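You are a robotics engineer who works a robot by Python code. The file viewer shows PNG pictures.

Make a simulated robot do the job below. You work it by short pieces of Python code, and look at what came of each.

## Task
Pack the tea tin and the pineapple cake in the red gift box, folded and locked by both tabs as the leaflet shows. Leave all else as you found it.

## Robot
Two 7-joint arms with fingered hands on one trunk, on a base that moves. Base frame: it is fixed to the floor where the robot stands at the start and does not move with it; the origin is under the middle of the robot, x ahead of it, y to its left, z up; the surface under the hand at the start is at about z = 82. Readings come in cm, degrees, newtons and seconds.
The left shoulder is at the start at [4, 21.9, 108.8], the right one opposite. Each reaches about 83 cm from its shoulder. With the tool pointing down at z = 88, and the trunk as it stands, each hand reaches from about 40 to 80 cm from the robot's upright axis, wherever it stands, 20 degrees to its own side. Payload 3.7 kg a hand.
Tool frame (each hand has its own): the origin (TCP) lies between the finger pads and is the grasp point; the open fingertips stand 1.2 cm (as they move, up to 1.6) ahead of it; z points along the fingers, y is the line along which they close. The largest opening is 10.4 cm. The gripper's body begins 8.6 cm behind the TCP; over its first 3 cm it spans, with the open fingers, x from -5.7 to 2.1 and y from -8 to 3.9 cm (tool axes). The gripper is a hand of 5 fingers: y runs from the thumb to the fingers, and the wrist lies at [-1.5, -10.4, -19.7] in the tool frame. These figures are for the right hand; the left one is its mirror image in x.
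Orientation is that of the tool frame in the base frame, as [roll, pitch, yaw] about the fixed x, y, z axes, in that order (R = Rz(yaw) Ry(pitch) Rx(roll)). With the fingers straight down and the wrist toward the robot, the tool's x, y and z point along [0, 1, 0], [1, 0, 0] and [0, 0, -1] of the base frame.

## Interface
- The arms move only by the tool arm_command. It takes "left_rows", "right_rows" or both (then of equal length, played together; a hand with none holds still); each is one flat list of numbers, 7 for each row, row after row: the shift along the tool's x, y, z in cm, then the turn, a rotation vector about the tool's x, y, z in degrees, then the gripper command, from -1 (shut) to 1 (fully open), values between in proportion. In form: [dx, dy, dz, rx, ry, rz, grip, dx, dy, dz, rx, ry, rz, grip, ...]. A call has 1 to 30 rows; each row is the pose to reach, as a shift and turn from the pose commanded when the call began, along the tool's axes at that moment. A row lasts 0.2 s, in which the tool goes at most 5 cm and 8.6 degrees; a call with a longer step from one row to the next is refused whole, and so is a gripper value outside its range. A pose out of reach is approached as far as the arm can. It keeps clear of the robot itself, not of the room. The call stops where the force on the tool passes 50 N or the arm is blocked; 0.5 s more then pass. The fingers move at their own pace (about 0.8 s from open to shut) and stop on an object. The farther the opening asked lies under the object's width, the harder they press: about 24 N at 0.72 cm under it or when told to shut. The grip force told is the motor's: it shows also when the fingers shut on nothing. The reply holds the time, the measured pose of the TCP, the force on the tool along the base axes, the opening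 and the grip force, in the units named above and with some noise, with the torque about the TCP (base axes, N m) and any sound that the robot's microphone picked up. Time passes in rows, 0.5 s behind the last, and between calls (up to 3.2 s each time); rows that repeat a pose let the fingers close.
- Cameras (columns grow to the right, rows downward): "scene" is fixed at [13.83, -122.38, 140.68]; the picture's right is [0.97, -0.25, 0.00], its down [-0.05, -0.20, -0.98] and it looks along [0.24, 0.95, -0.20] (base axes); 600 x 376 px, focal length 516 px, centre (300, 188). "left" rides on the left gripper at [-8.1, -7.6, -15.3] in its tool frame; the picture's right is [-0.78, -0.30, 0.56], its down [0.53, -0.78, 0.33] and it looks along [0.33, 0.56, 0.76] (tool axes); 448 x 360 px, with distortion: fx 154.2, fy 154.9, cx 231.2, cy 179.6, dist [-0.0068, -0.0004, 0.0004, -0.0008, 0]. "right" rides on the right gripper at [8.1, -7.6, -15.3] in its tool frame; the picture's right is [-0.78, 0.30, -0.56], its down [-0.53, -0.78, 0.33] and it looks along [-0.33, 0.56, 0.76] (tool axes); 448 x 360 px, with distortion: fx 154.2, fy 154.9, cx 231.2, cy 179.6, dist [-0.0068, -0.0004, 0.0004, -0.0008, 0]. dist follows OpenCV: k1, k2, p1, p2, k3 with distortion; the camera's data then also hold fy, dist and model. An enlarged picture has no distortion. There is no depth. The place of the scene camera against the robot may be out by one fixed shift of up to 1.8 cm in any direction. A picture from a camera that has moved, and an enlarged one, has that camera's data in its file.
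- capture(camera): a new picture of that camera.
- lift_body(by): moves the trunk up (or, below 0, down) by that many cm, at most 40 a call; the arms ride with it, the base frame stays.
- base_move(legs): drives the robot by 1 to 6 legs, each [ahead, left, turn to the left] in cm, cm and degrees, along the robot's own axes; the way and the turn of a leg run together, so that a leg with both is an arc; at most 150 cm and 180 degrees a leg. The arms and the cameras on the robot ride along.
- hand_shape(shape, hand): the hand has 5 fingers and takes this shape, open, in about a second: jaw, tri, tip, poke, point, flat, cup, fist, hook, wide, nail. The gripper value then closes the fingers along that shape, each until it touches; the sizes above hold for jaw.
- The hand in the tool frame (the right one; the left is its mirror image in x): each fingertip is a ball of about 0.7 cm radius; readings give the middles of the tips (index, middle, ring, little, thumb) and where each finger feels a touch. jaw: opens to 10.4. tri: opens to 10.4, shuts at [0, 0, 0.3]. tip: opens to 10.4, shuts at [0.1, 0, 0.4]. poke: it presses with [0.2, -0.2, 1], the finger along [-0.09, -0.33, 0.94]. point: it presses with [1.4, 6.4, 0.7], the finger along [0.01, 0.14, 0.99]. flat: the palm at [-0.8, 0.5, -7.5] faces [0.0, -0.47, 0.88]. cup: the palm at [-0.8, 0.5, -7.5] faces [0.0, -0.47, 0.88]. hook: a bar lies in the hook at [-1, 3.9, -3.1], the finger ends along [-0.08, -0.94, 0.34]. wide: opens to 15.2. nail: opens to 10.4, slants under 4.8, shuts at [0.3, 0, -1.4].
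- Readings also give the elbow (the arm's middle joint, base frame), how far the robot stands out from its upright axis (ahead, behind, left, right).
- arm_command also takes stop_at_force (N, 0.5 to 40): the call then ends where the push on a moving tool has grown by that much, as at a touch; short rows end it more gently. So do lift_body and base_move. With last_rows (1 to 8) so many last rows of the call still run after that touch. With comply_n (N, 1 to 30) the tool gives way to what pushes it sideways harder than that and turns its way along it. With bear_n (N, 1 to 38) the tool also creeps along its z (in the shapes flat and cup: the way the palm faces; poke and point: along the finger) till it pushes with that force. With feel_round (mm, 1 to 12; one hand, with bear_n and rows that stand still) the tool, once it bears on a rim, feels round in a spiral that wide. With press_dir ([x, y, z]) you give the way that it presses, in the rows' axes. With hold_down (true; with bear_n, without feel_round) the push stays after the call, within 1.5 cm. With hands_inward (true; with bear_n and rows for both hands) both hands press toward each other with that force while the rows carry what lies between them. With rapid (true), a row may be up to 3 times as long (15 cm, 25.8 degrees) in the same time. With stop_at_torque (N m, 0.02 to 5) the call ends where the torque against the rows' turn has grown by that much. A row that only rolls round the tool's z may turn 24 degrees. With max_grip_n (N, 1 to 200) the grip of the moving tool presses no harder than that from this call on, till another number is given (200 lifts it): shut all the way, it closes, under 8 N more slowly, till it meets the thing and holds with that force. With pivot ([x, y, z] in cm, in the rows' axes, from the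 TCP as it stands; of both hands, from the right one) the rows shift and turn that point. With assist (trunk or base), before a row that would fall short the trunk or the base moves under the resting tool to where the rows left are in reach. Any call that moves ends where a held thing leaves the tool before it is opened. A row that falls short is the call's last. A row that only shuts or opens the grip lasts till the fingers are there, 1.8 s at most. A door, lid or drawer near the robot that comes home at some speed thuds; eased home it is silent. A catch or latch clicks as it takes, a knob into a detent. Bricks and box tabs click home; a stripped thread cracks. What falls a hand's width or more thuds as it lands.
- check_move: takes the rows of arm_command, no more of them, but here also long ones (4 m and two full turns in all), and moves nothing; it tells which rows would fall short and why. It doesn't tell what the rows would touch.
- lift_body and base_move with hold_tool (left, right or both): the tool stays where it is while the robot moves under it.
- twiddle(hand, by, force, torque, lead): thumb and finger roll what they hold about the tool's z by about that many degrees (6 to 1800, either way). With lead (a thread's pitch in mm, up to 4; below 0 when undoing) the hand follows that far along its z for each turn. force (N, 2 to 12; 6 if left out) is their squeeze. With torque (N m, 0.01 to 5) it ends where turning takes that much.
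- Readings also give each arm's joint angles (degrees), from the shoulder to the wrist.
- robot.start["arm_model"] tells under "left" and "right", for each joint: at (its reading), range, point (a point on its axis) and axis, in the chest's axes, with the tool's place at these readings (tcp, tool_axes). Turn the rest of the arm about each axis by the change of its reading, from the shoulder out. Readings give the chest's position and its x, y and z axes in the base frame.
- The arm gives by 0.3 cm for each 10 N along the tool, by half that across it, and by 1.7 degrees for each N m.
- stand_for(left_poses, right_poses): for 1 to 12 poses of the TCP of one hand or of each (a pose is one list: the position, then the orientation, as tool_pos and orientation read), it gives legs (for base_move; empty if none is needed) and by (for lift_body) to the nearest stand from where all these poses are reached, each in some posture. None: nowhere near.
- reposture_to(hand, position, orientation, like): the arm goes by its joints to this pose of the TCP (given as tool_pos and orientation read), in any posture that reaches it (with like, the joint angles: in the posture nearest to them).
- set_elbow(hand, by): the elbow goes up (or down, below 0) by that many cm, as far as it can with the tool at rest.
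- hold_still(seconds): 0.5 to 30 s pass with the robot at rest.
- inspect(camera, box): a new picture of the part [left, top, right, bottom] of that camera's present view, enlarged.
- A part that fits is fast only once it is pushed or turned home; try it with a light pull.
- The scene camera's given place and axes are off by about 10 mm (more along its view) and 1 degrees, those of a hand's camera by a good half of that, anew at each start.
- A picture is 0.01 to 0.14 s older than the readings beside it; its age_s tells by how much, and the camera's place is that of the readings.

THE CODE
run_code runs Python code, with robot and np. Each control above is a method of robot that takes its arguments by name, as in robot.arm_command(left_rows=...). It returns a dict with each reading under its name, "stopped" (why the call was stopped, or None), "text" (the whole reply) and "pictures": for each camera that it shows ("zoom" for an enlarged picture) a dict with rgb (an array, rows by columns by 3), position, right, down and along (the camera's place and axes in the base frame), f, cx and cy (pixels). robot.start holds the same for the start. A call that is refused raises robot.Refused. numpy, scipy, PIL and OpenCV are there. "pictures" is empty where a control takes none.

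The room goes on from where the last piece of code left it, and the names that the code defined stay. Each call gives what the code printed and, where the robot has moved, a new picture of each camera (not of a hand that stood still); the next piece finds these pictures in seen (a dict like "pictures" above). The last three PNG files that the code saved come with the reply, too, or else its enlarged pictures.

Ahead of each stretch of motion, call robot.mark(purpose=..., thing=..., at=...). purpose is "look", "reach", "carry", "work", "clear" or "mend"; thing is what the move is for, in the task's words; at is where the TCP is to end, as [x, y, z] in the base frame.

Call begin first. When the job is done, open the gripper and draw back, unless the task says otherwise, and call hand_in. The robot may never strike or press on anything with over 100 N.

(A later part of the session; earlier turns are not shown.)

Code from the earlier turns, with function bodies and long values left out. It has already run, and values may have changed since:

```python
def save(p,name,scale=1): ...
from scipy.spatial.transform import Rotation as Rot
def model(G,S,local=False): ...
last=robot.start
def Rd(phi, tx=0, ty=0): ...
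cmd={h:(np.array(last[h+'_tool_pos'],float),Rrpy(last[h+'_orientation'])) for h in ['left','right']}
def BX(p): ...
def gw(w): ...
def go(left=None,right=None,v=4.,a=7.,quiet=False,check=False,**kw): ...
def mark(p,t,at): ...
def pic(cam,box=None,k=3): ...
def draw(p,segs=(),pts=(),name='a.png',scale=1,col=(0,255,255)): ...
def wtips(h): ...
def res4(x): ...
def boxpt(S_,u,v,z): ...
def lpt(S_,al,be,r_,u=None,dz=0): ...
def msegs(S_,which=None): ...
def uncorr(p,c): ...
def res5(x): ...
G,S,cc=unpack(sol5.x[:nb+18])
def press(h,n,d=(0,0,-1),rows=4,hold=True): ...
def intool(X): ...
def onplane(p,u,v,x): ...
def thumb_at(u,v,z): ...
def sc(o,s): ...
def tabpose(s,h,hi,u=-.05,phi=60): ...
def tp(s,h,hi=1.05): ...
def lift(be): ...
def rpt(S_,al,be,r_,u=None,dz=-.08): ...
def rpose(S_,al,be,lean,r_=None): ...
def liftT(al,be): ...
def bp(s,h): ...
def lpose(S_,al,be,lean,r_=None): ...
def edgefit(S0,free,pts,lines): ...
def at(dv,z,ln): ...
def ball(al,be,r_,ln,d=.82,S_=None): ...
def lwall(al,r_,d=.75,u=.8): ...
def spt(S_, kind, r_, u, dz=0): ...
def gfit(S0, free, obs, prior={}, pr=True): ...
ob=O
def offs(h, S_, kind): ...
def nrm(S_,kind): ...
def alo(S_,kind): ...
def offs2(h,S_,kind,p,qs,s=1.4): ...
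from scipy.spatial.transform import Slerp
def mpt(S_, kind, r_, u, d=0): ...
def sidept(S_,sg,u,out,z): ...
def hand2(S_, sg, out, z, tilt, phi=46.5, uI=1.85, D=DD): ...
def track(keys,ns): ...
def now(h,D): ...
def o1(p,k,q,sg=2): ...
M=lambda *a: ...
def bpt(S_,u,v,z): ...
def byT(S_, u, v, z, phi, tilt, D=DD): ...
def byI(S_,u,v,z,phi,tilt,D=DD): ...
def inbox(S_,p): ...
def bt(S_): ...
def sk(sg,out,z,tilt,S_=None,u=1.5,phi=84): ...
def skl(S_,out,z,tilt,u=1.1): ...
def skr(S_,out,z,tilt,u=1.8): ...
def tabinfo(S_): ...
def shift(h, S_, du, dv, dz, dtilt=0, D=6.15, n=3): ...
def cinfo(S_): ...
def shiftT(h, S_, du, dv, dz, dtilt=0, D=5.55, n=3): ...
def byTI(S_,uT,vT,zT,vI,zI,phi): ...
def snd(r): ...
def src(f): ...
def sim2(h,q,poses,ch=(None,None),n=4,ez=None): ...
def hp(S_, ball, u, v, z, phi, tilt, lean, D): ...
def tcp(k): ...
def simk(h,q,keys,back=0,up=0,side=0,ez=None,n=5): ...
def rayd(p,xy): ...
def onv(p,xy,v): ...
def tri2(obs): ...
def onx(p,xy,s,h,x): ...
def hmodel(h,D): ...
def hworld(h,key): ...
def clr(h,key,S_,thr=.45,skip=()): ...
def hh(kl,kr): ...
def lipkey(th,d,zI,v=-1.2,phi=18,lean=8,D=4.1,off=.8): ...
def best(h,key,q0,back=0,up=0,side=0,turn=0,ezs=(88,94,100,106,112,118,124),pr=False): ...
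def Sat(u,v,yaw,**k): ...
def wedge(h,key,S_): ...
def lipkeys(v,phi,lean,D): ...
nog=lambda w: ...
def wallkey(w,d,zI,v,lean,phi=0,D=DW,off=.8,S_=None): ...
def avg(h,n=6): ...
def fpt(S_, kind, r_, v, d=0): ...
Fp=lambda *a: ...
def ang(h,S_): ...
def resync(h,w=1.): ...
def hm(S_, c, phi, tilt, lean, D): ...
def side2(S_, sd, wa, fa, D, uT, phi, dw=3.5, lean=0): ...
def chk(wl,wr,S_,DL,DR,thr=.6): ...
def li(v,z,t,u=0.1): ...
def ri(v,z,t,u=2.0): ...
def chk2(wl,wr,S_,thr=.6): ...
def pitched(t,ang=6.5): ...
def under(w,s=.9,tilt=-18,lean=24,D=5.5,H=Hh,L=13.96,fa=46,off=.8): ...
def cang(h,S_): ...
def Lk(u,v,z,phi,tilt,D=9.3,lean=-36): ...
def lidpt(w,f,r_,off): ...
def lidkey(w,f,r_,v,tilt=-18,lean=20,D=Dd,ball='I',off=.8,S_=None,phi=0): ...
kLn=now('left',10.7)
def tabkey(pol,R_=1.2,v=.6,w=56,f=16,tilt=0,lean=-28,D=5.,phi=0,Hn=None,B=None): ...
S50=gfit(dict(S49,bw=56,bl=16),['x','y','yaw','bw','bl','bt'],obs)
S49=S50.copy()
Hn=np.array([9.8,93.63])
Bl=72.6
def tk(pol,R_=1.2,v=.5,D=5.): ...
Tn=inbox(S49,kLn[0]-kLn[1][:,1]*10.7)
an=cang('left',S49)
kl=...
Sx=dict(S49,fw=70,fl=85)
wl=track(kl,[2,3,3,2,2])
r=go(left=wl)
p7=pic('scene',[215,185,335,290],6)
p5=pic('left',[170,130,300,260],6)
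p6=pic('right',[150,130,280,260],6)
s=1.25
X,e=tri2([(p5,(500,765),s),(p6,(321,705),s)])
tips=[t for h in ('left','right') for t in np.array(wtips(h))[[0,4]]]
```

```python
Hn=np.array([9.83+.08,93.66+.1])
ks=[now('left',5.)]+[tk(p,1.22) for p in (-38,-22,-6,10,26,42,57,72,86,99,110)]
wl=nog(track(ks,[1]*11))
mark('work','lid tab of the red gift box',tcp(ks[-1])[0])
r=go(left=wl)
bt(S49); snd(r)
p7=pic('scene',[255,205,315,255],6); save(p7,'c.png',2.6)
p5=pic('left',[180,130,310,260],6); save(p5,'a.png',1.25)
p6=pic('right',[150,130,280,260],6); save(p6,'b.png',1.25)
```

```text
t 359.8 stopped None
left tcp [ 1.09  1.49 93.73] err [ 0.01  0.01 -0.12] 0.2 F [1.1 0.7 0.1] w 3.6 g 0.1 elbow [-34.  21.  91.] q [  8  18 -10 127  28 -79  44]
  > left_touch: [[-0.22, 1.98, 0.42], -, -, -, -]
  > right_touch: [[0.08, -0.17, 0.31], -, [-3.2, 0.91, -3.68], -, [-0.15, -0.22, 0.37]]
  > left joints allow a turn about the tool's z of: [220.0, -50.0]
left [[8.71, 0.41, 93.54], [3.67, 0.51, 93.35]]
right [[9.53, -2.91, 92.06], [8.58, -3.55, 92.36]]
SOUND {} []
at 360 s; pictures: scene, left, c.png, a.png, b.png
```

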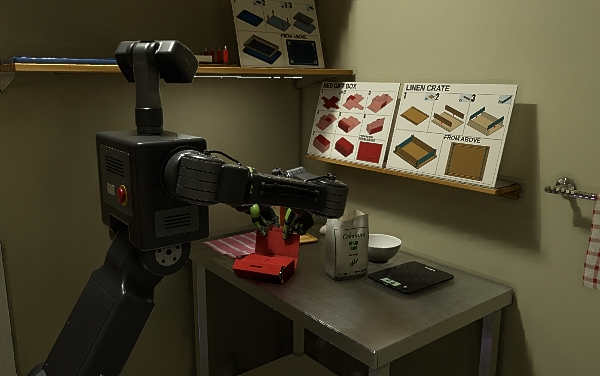

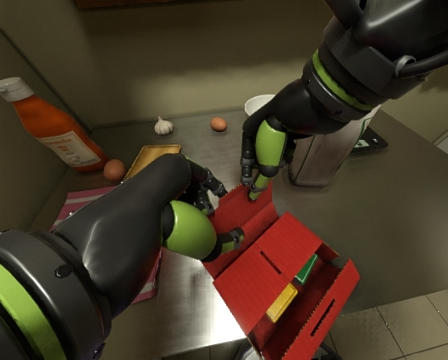

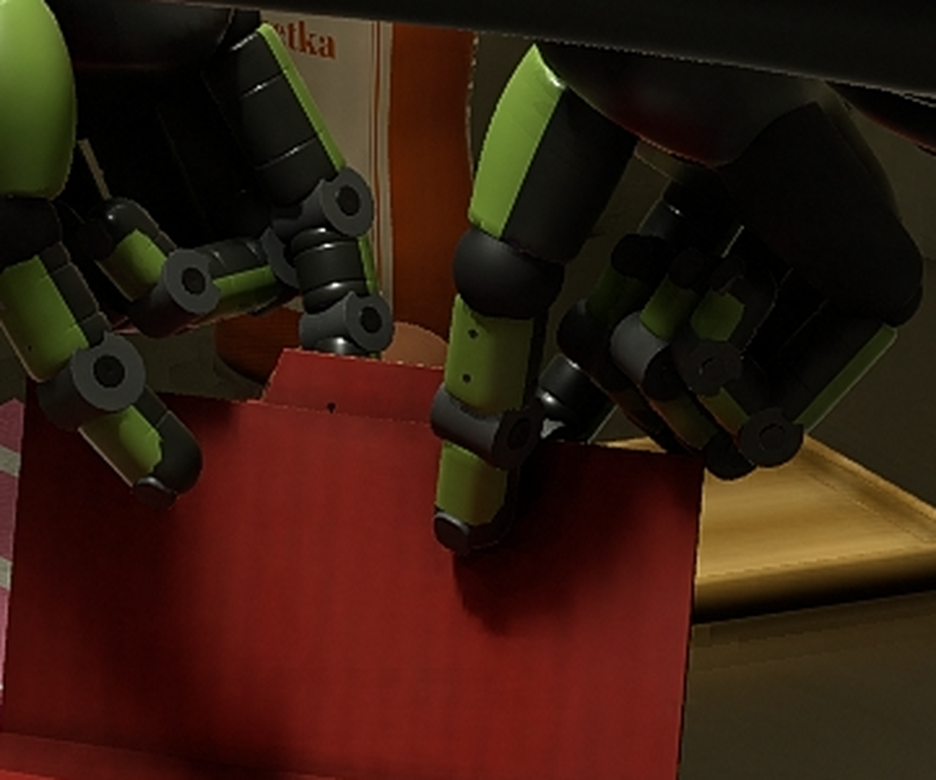

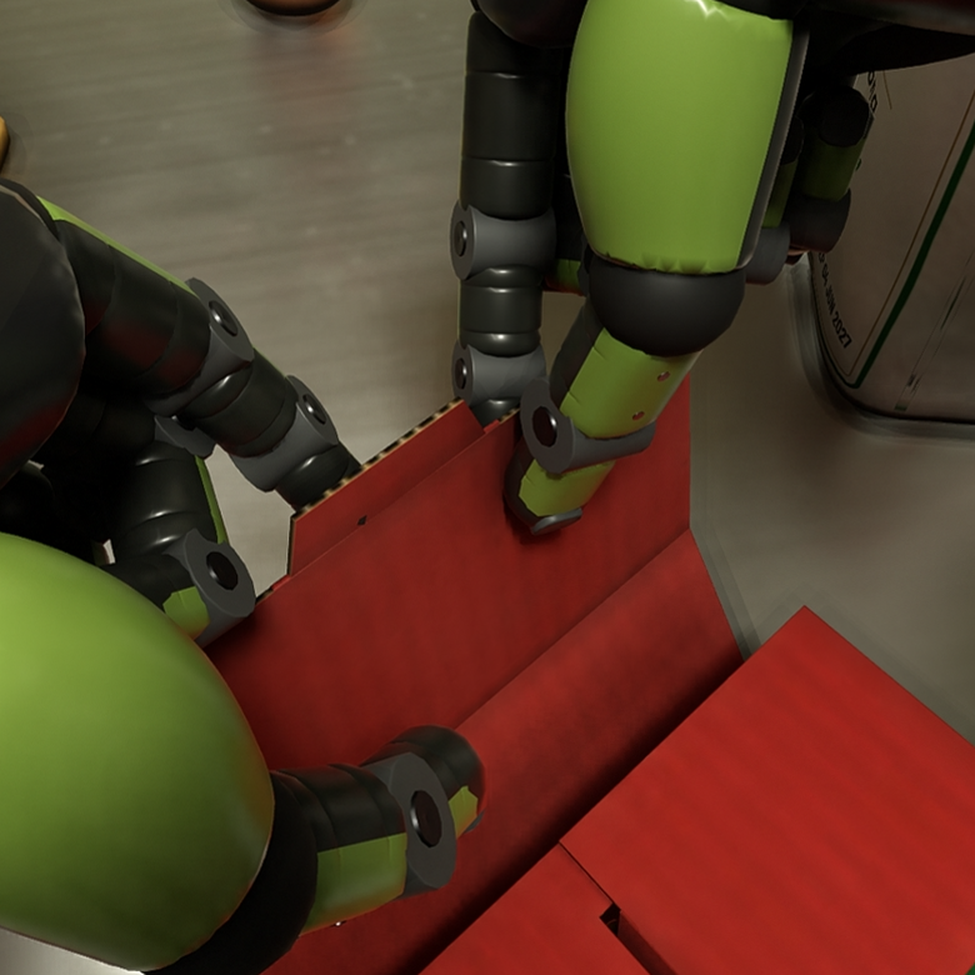

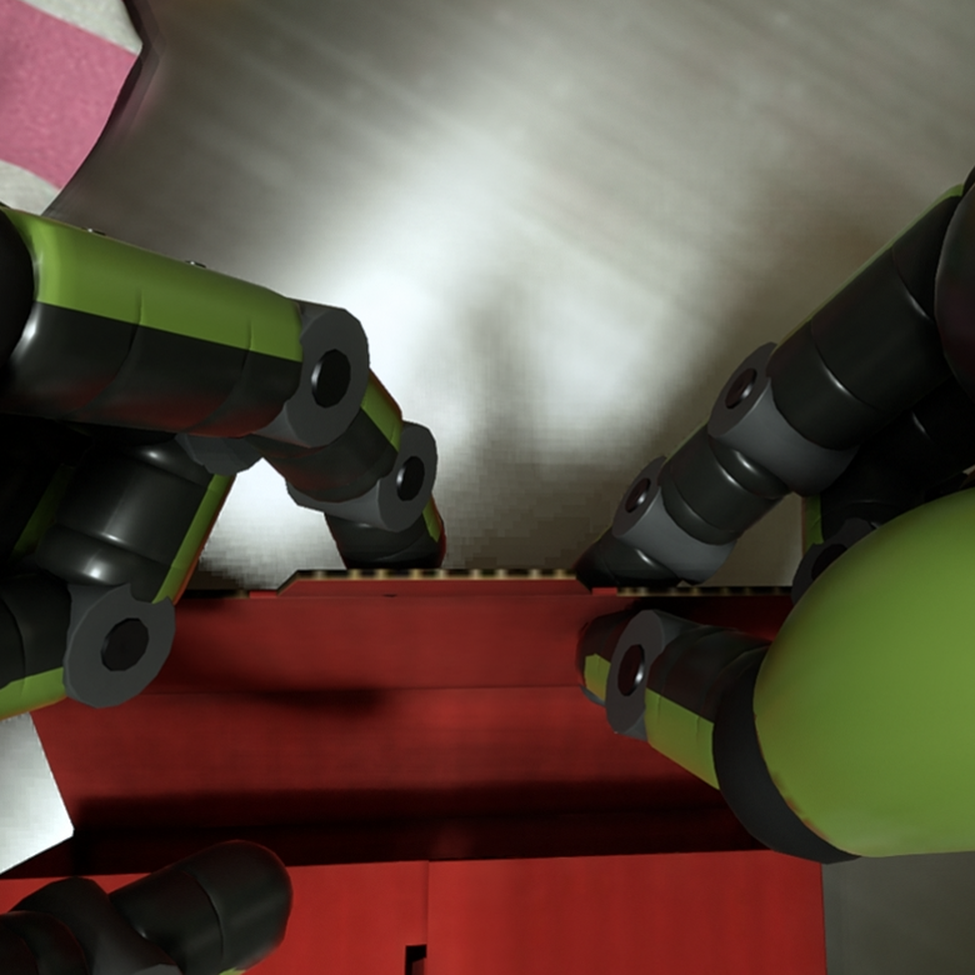

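```python
p7=pic('scene',[215,205,325,295],6); save(p7,'c.png',1.5)
p5=pic('left',[190,150,380,360],4); save(p5,'a.png',1.2)
p6=pic('right',[90,170,290,360],4); save(p6,'b.png',1.2)
print([l for l in last['text'].split('\n') if 'grip' in l or 'fingertips' in l or 'ft_' in l])
```

```text
['left_tool_pos: [43.33, 33.67, 93.73]', 'left_orientation: [176.4, 34.0, 119.3]', 'left_ft_force: [0.7, 1.1, 0.1]', 'left_ft_torque: [-0.02, -0.03, 0.02]', 'left_width: 3.6', 'left_gripper_force: 0.1', 'left_shape: tip', 'left_fingertips: [[-0.05, 2.51, 0.42], [0.81, -0.4, -4.65], [2.49, -0.74, -5.55], [3.59, -0.83, -6.26], [-0.02, -2.54, 0.31]]', 'left_touch: [[-0.22, 1.98, 0.42], -, -, -, -]', 'left_joint angles: [8.4, 18.2, -9.7, 127.3, 27.7, -78.8, 43.8]', 'left_elbow: [3.3, 37.66, 91.24]', 'right_ft_force: [-1.0, -1.6, 1.4]', 'right_ft_torque: [-0.12, -0.06, 0.1]', 'right_gripper_force: 12.5', 'right_fingertips: [[0.27, 0.25, 0.31], [-0.78, -0.23, -5.83], [-2.49, -0.43, -6.51], [-3.66, -0.64, -7.1], [-0.33, -0.75, 0.11]]']
at 360 s; pictures: c.png, a.png, b.png
```

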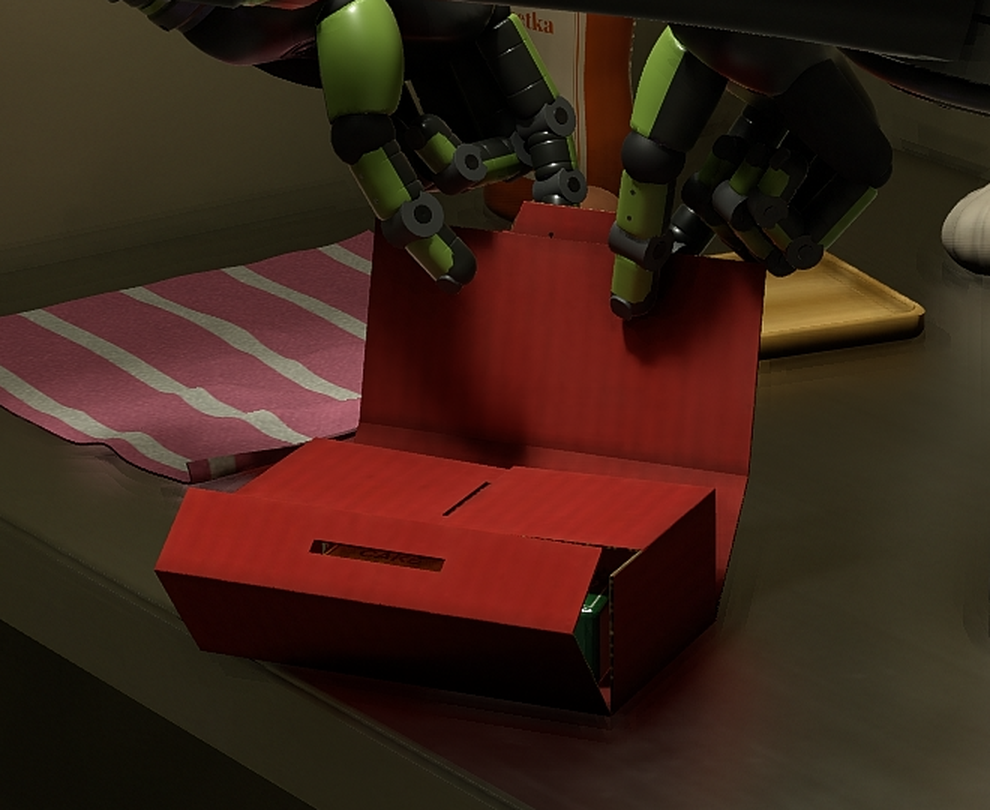

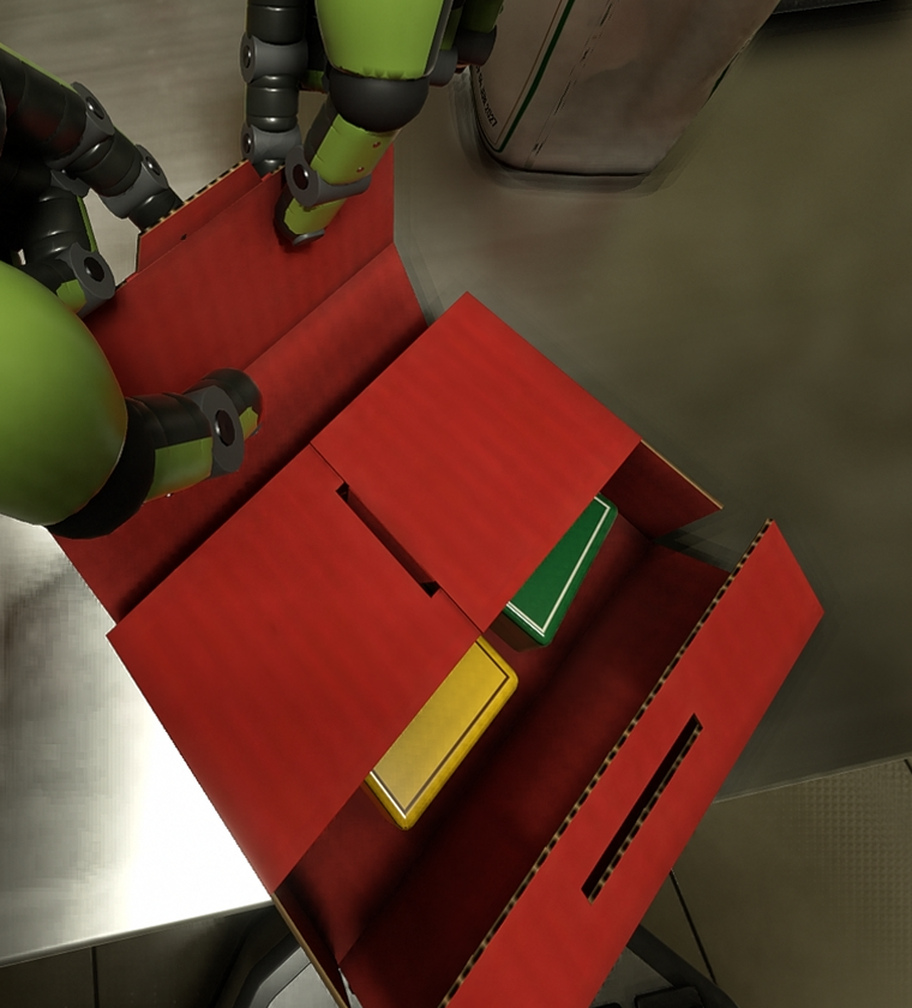

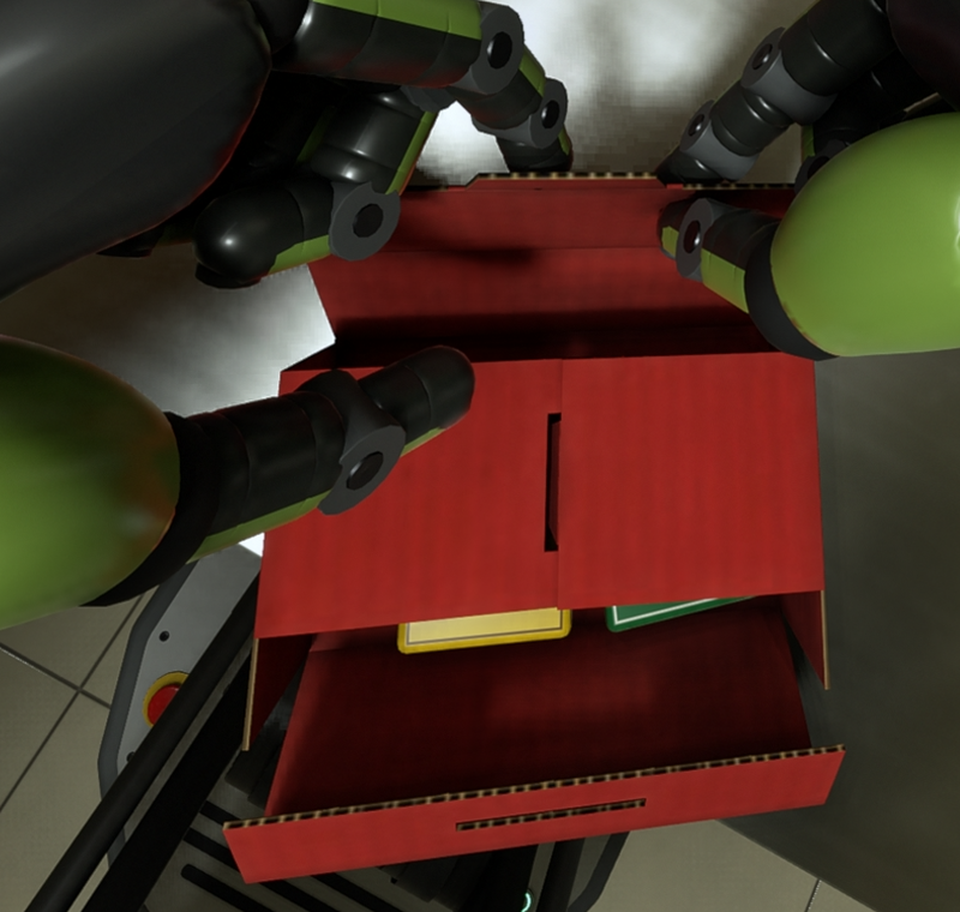

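```python
s=1.2; q=1.5
obs=[ob(p5,'RWB',(467,292),s),ob(p5,'LWB',(108,634),s),ob(p5,'BWR',(395,245),s),ob(p5,'BTtL',(141,236),s),ob(p5,'BTtR',(249,162),s),ob(p5,'RWF',(721,507),s),ob(p5,'FWR',(823,610),s),ob(p5,'LipR',(773,521),s),
 ob(p6,'RWB',(813,354),s),ob(p6,'LWB',(281,371),s),ob(p6,'LWF',(247,749),s),ob(p6,'RWF',(828,688),s),ob(p6,'BTtL',(479,177),s),ob(p6,'BTtR',(655,176),s),ob(p6,'FWL',(247,883),s),ob(p6,'FWR',(826,804),s),ob(p6,'LipL',(223,828),s),ob(p6,'LipR',(844,750),s),
 ob(p7,'LidR',(766,264),q),ob(p7,'RWB',(715,489),q),ob(p7,'FWR',(573,633),q),ob(p7,'FWL',(156,571),q),ob(p7,'FFR',(610,712),q),ob(p7,'FFL',(201,650),q),ob(p7,'FBR',(717,619),q),ob(p7,'BWR',(749,475),q),ob(p7,'BWL',(360,422),q),ob(p7,'BTtL',(524,201),q),ob(p7,'LWB',(315,438),q),ob(p7,'LipL',(191,488),q),ob(p7,'LipR',(602,547),q)]
S51=gfit(dict(Sat(-2.5,-4,33),lw=S49['lw'],lf=S49['lf'],rw=S49['rw'],rf=S49['rf'],rt=83,fw=55,fl=80,bw=56,bl=25,bt=0,pitch=0,roll=0,z=82.196),['x','y','z','yaw','pitch','roll','bw','bl','bt','fw','fl'],obs)
for k in ['FFL','FFR','FBL','FBR']: print(k,BX(model(G,S51)[k]).round(2))
for k in ['BTtL','BTtR','BTbL','BTbR','LidL','LidR']: print(k,inbox(S51,model(G,S51)[k]).round(2))
bt(S51); print(ang('left',S51),ang('right',S51))
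```

```text
x=40.27 y=26.31 z=82.18 yaw=54.03 pitch=0.18 roll=-0.37 bw=53.30 bl=26.84 bt=-14.54 fw=51.22 fl=89.47 | centre [-4.65 -4.04 82.18] turn 30.6 [0.0, -0.7, 1.9, -2.5, 0.2, -5.3, 1.9, -0.9, 0.7, -2.4, 0.3, -2.2, 0.7, -3.7, 0.1, -4.9, -2.9, -1.1, -1.2, 0.5, -3.5, 0.3, -2.4, 1.1, -1.8, -0.2, -1.0, 0.0, -1.0, -0.5, -1.3, 0.4, -0.6, -0.2, 0.3, 0.6, -0.5, 0.3, -0.6, 1.3, 0.4, 0.7, -0.7, 0.1, 1.7, 1.6, 0.8, 0.3, -0.4, 1.7, 0.9, -0.3, 0.2, -0.3, 0.4, 1.2, -0.4, 1.5, -1.1, 0.8, 1.0, 1.2]
FFL [-12.36   0.24  82.14]
FFR [ -4.63 -12.86  82.24]
FBL [-4.67  4.78 82.12]
FBR [ 3.06 -8.32 82.21]
BTtL [ 9.44  1.8  94.82]
BTtR [ 9.44 -1.8  94.84]
BTbL [ 8.96  2.18 93.76]
BTbR [ 8.96 -2.18 93.79]
LidL [ 8.96  7.6  93.73]
LidR [ 8.96 -7.6  93.83]
left [[9.94, 0.54, 93.54], [5.31, 2.57, 93.35]]
right [[9.42, -2.83, 92.06], [8.3, -3.05, 92.36]]
[-22.7   3.  -34.1] [-22.6 -18.3  19.8]
at 360 s; pictures: none, as the robot has not moved
```

```python
def lframe(S_,Hn,B):
    b=np.radians(B); Rb=Rot.from_euler('z',S_['yaw'],degrees=True).as_matrix()
    return dict(o=bpt(S_,Hn[0],0,Hn[1]),s=Rb@np.array([np.cos(b),0,np.sin(b)]),n=Rb@np.array([-np.sin(b),0,np.cos(b)]),v=Rb@np.array([0,1.,0]))
def LP(F,s_,n__,v): return F['o']+F['s']*s_+F['n']*n__+F['v']*v
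def inl(F,p): d=np.array(p)-F['o']; return np.array([d@F['s'],d@F['n'],d@F['v']])
def key2(F,T,I,D=5.5,roll=0,fix='T'):
    # T,I = (s,n,v); the v of the free ball follows from D
    T=list(T); I=list(I); dv=np.sqrt(D*D-(I[0]-T[0])**2-(I[1]-T[1])**2)
    if fix=='T': I=[I[0],I[1],T[2]-dv]
    else: T=[T[0],T[1],I[2]+dv]
    Tw,Iw=LP(F,*T),LP(F,*I); y=(Iw-Tw)/D; z=-(F['s']*np.cos(np.radians(roll))+F['n']*np.sin(np.radians(roll))); z=z-y*(z@y); z/=np.linalg.norm(z)
    return (Iw,np.column_stack([np.cross(y,z),y,z]),D)
F1=lframe(S51,(9.05,93.7),78)
for h in ('left','right'): print(h,[inl(F1,t).round(2).tolist() for t in np.array(wtips(h))[[0,4]]])
kR0=now('right',1.56); pc=kR0[0]-kR0[1][:,1]*.78; Rz=Rot.from_euler('z',16,degrees=True).as_matrix(); kR1=(pc+Rz@(kR0[0]-pc),Rz@kR0[1],1.56)
kA=key2(F1,(-.5,1.6,0),(.8,-1.9,.6),fix='I',roll=0)
tests=[kA,key2(F1,(-.9,.8,5.6),(.9,-.8)),key2(F1,(-.9,.8,5.6),(.8,.9)),key2(F1,(1.3,0,5.6),(.7,1,.6),fix='I'),key2(F1,(-.9,-.8,5.6),(-.5,1.1))]
Sx=dict(S51,bw=54,bl=24,bt=0)
for k in tests:
    Rb=Rd(S51['yaw']-23.48).T@k[1]; print(np.round(-Rot.from_matrix(Rb).as_euler('ZXY',degrees=True)*[1,1,-1]),clr('left',k,Sx,.8),hh(k,kR1))
print(clr('right',kR1,Sx,2.5))
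simk('left',np.array(last['left_joint angles']),[now('left',5.)]+tests); simk('right',np.array(last['right_joint angles']),[kR0,kR1])
```

```text
left [[0.04, -0.93, 0.61], [-1.11, 3.55, 2.64]]
right [[-1.52, -0.73, -2.77], [-1.46, 0.43, -2.99]]
[-48.   6.  -9.]  idx0-idx0 3.0
[-69.  15. -12.] Lid:thb0=0.17 Lid:idx0=0.26 BT:idx0=-0.15 idx0-thb0 3.0
[-87.  18. -13.] Lid:thb0=0.02 Lid:idx0=0.51 BT:idx0=0.27 idx0-thb0 2.4
[-102.   -4.  -12.] Lid:idx0=0.54 Lid:thb0=0.56 BT:idx0=0.39 idx1-thb2 1.9
[-109.    8.  -11.] Lid:thb0=-0.17 Lid:idx0=0.49 BT:idx0=0.52 idx0-thb0 2.0
Lid:thb0=-0.17 Lid:idx0=0.13 Lid:mid0=0.45 Lid:rng1=0.63 Lid:lit1=1.30 BT:thb0=0.87 BT:idx0=1.41 BT:mid0=2.46 flour:palm2=0.68 flour:wrist0=1.77
0 [  8.  18.  -9. 127.  28. -79.  44.] err 0.0 elbow [-34.  21.  92.] wrist [-12.  12. 109.]
1 [ 22.  28. -20. 123.  34. -85.  23.] err 0.0 elbow [-28.  25.  96.] wrist [ -8.  11. 112.]
2 [ 17.  35. -14. 117.  61. -69.  -4.] err 0.0 elbow [-30.  29.  97.] wrist [ -7.  17. 110.]
3 [ 23.  35. -16. 106.  81. -73. -27.] err 0.0 elbow [-28.  29.  98.] wrist [ -3.  19. 109.]
4 [ 44.  32. -32.  95.  78. -94. -26.] err 0.0 elbow [-20.  27. 103.] wrist [  4.  14. 115.]
5 [ 39.  32. -27.  91.  86. -90. -42.] err 0.0 elbow [-22.  27. 101.] wrist [  4.  17. 111.]
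0 [  76.   13.  -87.   85. -115.   66. -104.] err 0.0 elbow [-10. -38. 114.] wrist [  2. -11. 113.]
1 [  76.   12.  -85.   79. -105.   63. -128.] err 0.0 elbow [ -9. -37. 114.] wrist [  4. -11. 113.]
at 360 s; pictures: none, as the robot has not moved
```

```python
Rz=Rot.from_euler('z',13,degrees=True).as_matrix(); R1=Rz@kR0[1]@Rot.from_euler('y',0,degrees=True).as_matrix()
kR1=(pc+R1[:,1]*.78,R1,1.56); print(clr('right',kR1,Sx,2.5))
kA=key2(F1,(-.5,1.4,0),(.8,-2.1,.7),fix='I',roll=0)
k0=now('left',5.); kmid=(LP(F1,.4,-1.8,.65),Slerp([0,1],Rot.from_matrix([k0[1],kA[1]]))(.3).as_matrix(),5.)
wl=track([k0,kmid,kA],[2,5]); wl=[(p,R,gw(3.6) if i<2 else gw(4.1),1) for i,(p,R,_,_) in enumerate(wl)]
wr=nog(track([kR0,kR1],[7]))
mark('mend','lid tab of the red gift box',tcp(kA)[0])
r=go(left=wl,right=wr)
for h in ('left','right'): print(h,[inl(F1,t).round(2).tolist() for t in np.array(wtips(h))[[0,4]]])
p7=pic('scene',[215,205,325,295],6); save(p7,'c.png',1.5)
p5=pic('left',[170,130,330,290],6); save(p5,'a.png',1.)
p6=pic('right',[120,140,280,300],6); save(p6,'b.png',1.)
```

```text
Lid:thb0=-0.18 Lid:idx0=0.12 Lid:mid0=0.38 Lid:rng1=0.52 Lid:lit1=1.25 BT:thb0=0.84 BT:idx0=1.43 BT:mid0=2.49 flour:palm2=0.68 flour:wrist0=1.87
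t 362.3 stopped None
left tcp [ 2.04  3.18 93.99] err [-0.03  0.03 -0.11] 0.3 F [ 0.4 -0.2  0.1] w 4.12 g 0.1 elbow [-28.  25.  95.] q [ 22  28 -20 123  34 -85  23]
right tcp [ 4.79 -2.03 92.37] err [0.05 0.08 0.05] 0.3 F [ 0.3 -0.6  0.1] w 0.0 g 11.8 elbow [ -9. -37. 114.] q [  76   13  -86   80 -107   64 -123]
  > right_touch: [[0.09, -0.09, 0.4], -, -, -, [-0.03, -0.22, 0.34]]
  > left joints allow a turn about the tool's z of: [210.0, -50.0]
  > right joints allow a turn about the tool's z of: [80.0, -30.0]
left [[0.55, -2.08, 0.7], [-0.62, 1.51, 4.83]]
right [[-1.51, -0.69, -2.74], [-1.38, 0.36, -3.04]]
at 362 s; pictures: scene, right, left, c.png, a.png, b.png
```

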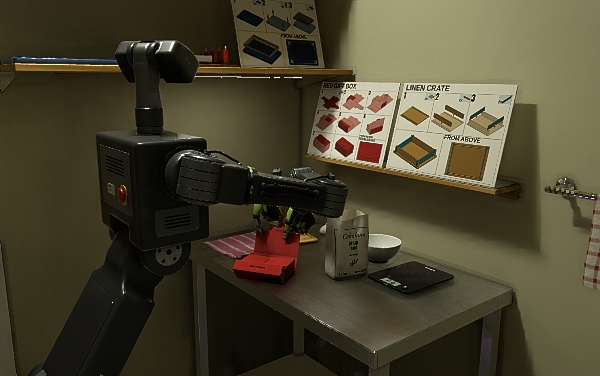

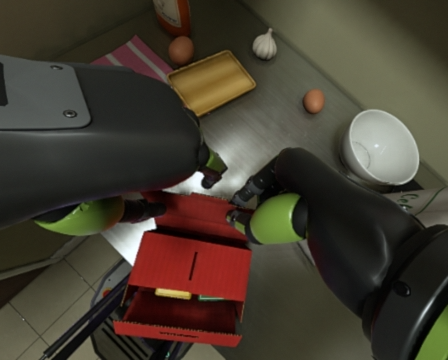

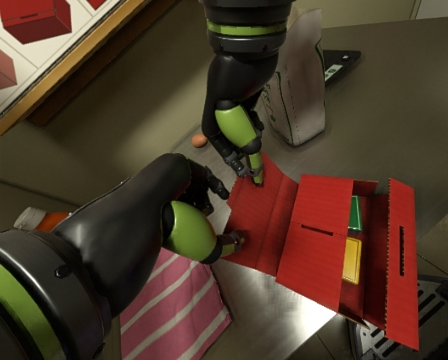

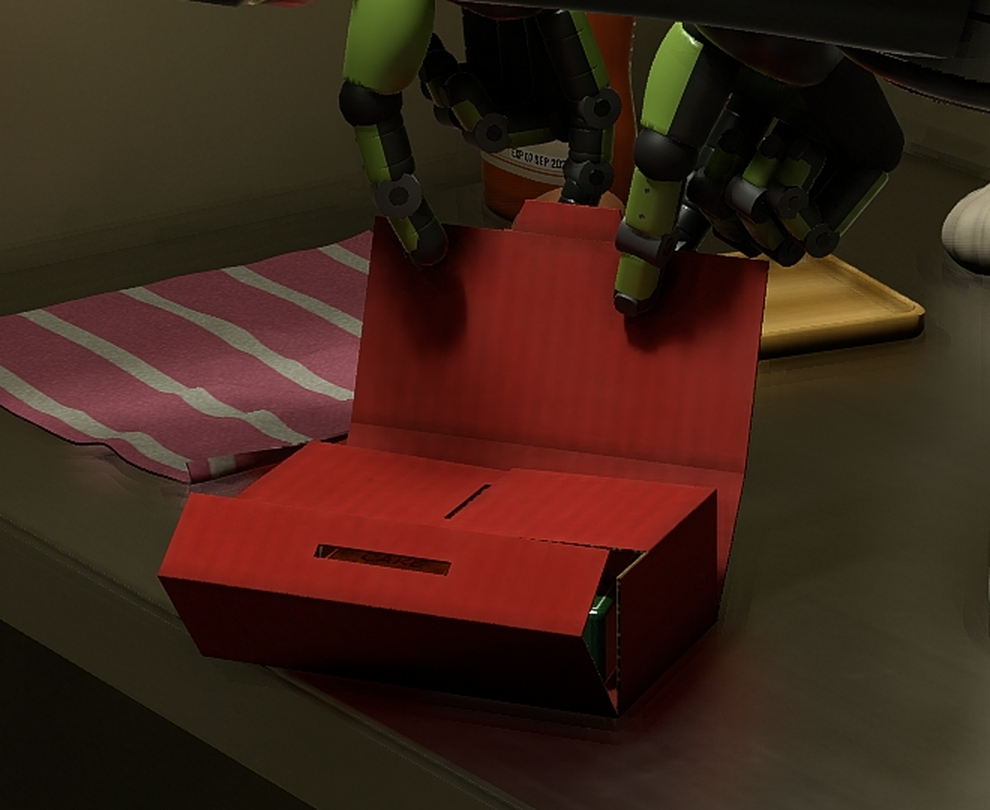

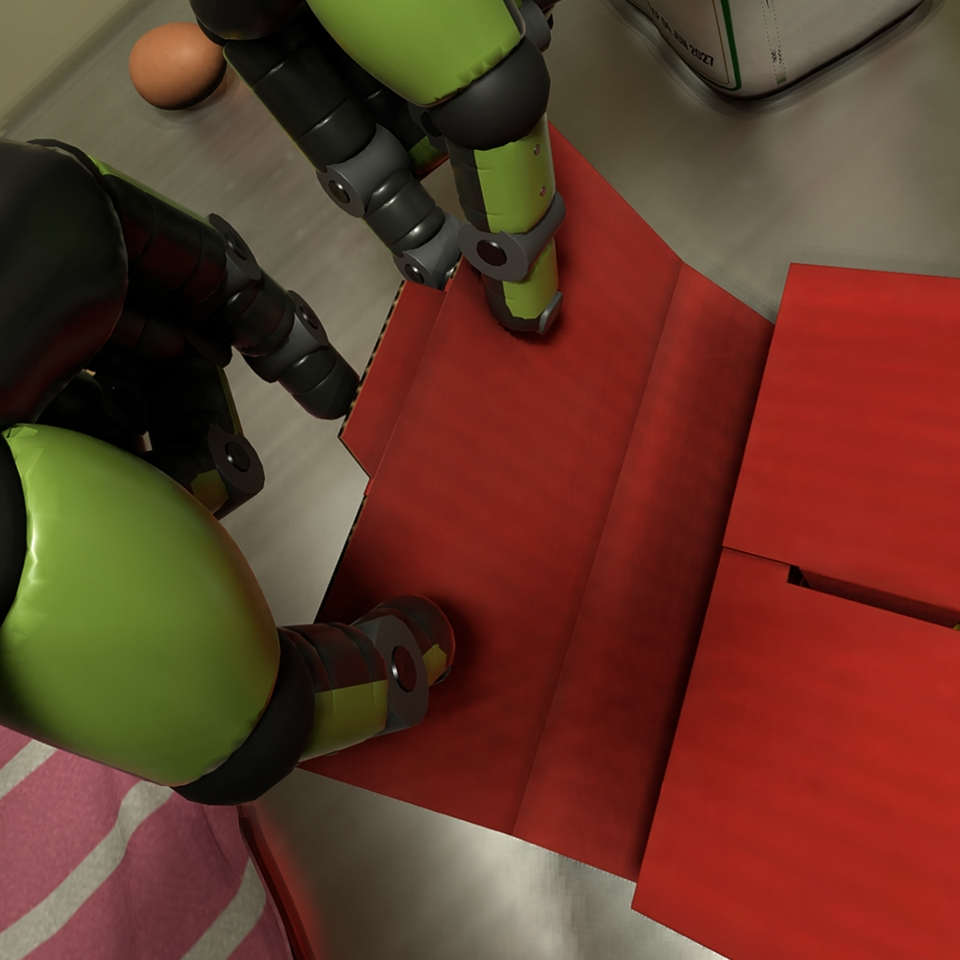

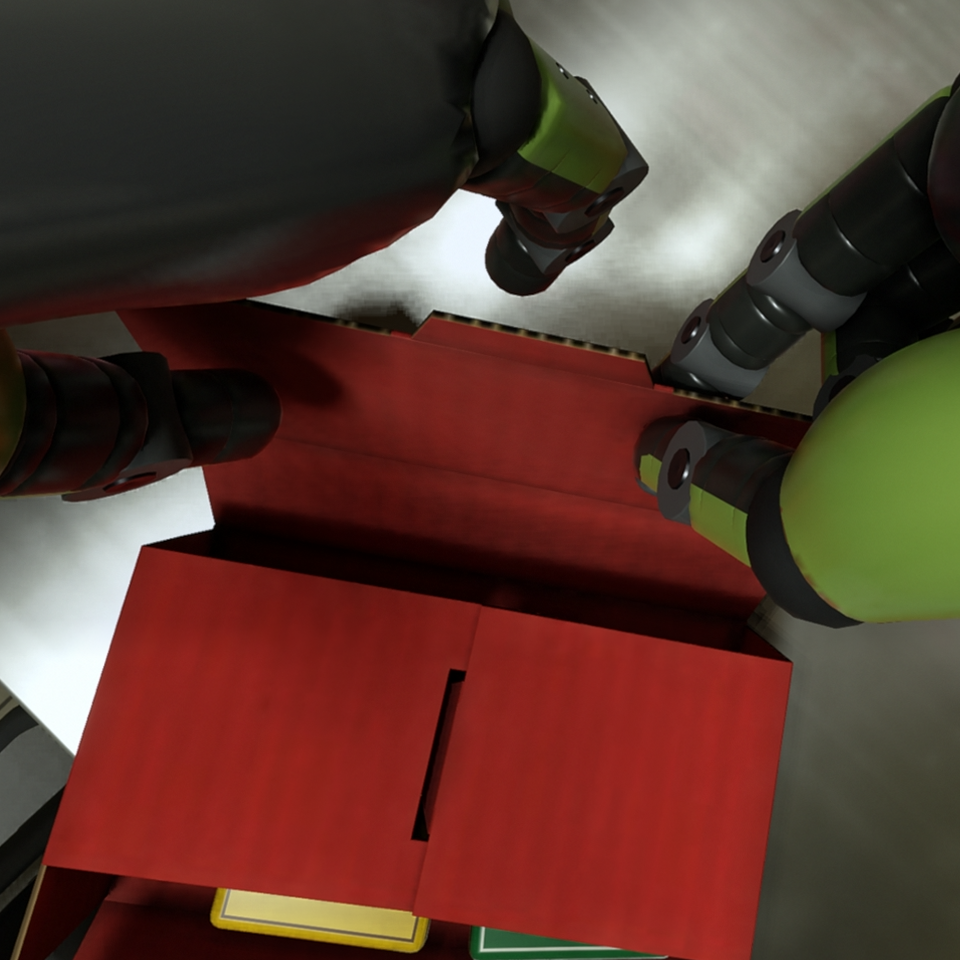

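```python
s=1.; q=1.5
obs=[ob(p5,'RWB',(791,264),s),ob(p5,'LWB',(632,908),s),ob(p5,'BWR',(682,260),s),ob(p5,'BWL',(514,835),s),ob(p5,'BTtL',(342,437),s),ob(p5,'BTtR',(406,281),s),ob(p5,'BTbL',(370,478),s),ob(p5,'BTbR',(445,291),s),
 ob(p6,'RWB',(792,662),s),ob(p6,'LWB',(143,546),s),ob(p6,'BTtL',(431,316),s),ob(p6,'BTtR',(642,361),s),ob(p6,'BTbL',(411,337),s),ob(p6,'BTbR',(654,387),s),ob(p6,'FBL',(214,525),s),
 ob(p7,'LidR',(769,262),q),ob(p7,'RWB',(716,490),q),ob(p7,'FWR',(581,636),q),ob(p7,'FWL',(159,576),q),ob(p7,'FFR',(617,716),q),ob(p7,'FFL',(203,655),q),ob(p7,'FBR',(718,620),q),ob(p7,'BWR',(745,473),q),ob(p7,'BWL',(352,422),q),ob(p7,'BTtL',(528,200),q),ob(p7,'LWB',(307,442),q),ob(p7,'LipL',(192,493),q),ob(p7,'LipR',(609,549),q)]
S52=gfit(dict(S51,pitch=0,roll=0,z=82.196,bt=0),['x','y','yaw','bw','bl','bt','fw','fl'],obs)
for nm,a5,a6 in [('tipL',(342,437),(431,316)),('tipR',(406,281),(642,361)),('baseL',(370,478),(411,337)),('baseR',(445,291),(654,387))]:
    X,e=tri2([(p5,a5,s),(p6,a6,s)]); print(nm,inbox(S52,X).round(2),e)
X,e=tri2([(p5,(326,385),s),(p6,(521,260),s)]); print('L idx ball',inbox(S52,X).round(2),e)
X,e=tri2([(p5,(410,640),s),(p6,(236,412),s)]); print('L thumb ball',inbox(S52,X).round(2),e)
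print(lidpt(S52['bw'],S52['bl'],G['lid'],0)); bt(S52)
```

```text
x=40.21 y=26.09 yaw=55.48 bw=57.62 bl=13.51 bt=4.45 fw=51.81 fl=88.34 | centre [-4.8  -4.22 82.2 ] turn 32.0 [-0.2, 1.3, -0.0, -0.2, -0.4, -2.6, -3.3, -1.9, -1.5, -2.3, -0.7, -2.8, 0.1, -2.2, -0.8, -1.3, -4.4, 0.0, -2.6, 2.3, -0.3, 1.1, 0.5, 0.1, -0.2, 0.5, -1.1, -0.3, -0.5, 5.5, 0.4, -0.8, -1.3, 1.2, 0.6, 0.3, -1.0, -0.8, 0.8, 0.9, -0.4, -0.3, -1.4, 1.5, -0.1, -0.7, -1.3, -1.3, -0.9, -0.3, 0.6, 0.4, -1.2, -0.6, 0.9, 0.8]
tipL [10.08  1.82 94.71] [0.0, 0.0]
tipR [10.06 -1.79 94.74] [0.02, 0.02]
baseL [ 9.78  2.21 93.66] [0.02, 0.02]
baseR [ 9.77 -2.21 93.65] [0.02, 0.02]
L idx ball [11.47  0.62 94.05] [0.01, 0.01]
L thumb ball [ 7.95  4.84 93.19] [0.0, 0.0]
[ 9.75196969 93.68908393]
left [[11.43, 0.49, 93.8], [7.79, 4.72, 93.4]]
right [[9.56, -2.9, 92.07], [8.55, -3.18, 92.43]]
at 362 s; pictures: none, as the robot has not moved
```

```python
F2=lframe(S52,(9.77,93.66),72); so=.18
def rk(pol,T=(-.9,.72,5.7),R_=1.2,fix='T',vI=.5):
    a=np.radians(pol); return key2(F2,(T[0]+so,T[1],T[2]),(R_*np.cos(a)+so,R_*np.sin(a),vI),fix=fix)
ks=[now('left',5.5),rk(-55,T=(-.85,.95,5.5),R_=1.55)]+[rk(p) for p in (-42,-28,-14,0,14,28,42,55,66)]
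print([inl(F2,k[0]).round(2).tolist() for k in ks])
wl=nog(track(ks,[3]+[1]*9))
mark('work','lid tab of the red gift box',tcp(ks[-1])[0])
r=go(left=wl)
for h in ('left','right'): print(h,[inl(F2,t).round(2).tolist() for t in np.array(wtips(h))[[0,4]]])
p7=pic('scene',[245,205,315,265],6); save(p7,'c.png',2.2)
p5=pic('left',[170,130,330,290],6); save(p5,'a.png',1.)
p6=pic('right',[120,140,280,300],6); save(p6,'b.png',1.)
```

```text
[[0.9, -1.53, 0.49], [1.07, -1.27, 0.78], [1.07, -0.8, 0.73], [1.24, -0.56, 0.72], [1.34, -0.29, 0.7], [1.38, 0.0, 0.67], [1.34, 0.29, 0.62], [1.24, 0.56, 0.56], [1.07, 0.8, 0.5], [0.87, 0.98, 0.44], [0.67, 1.1, 0.39]]
t 365.4 stopped None
left tcp [ 1.25  3.01 94.19] err [ 0.07 -0.19 -0.03] 0.6 F [-0.6 -0.5  1.7] w 4.07 g 0.0 elbow [-27.  28.  98.] q [ 27  33 -16 100  84 -80 -27]
  > left_touch: [[0.36, 2.89, 1.13], -, -, -, [0.93, -3.02, -0.13]]
  > right_touch: [[0.07, -0.09, 0.37], -, -, -, [0.21, -0.15, 0.34]]
  > left joints allow a turn about the tool's z of: [150.0, -180.0]
left [[0.5, 1.19, 0.19], [-0.76, 0.6, 5.51]]
right [[-1.71, -0.49, -3.01], [-1.58, 0.71, -2.93]]
at 365 s; pictures: scene, left, c.png, a.png, b.png
```

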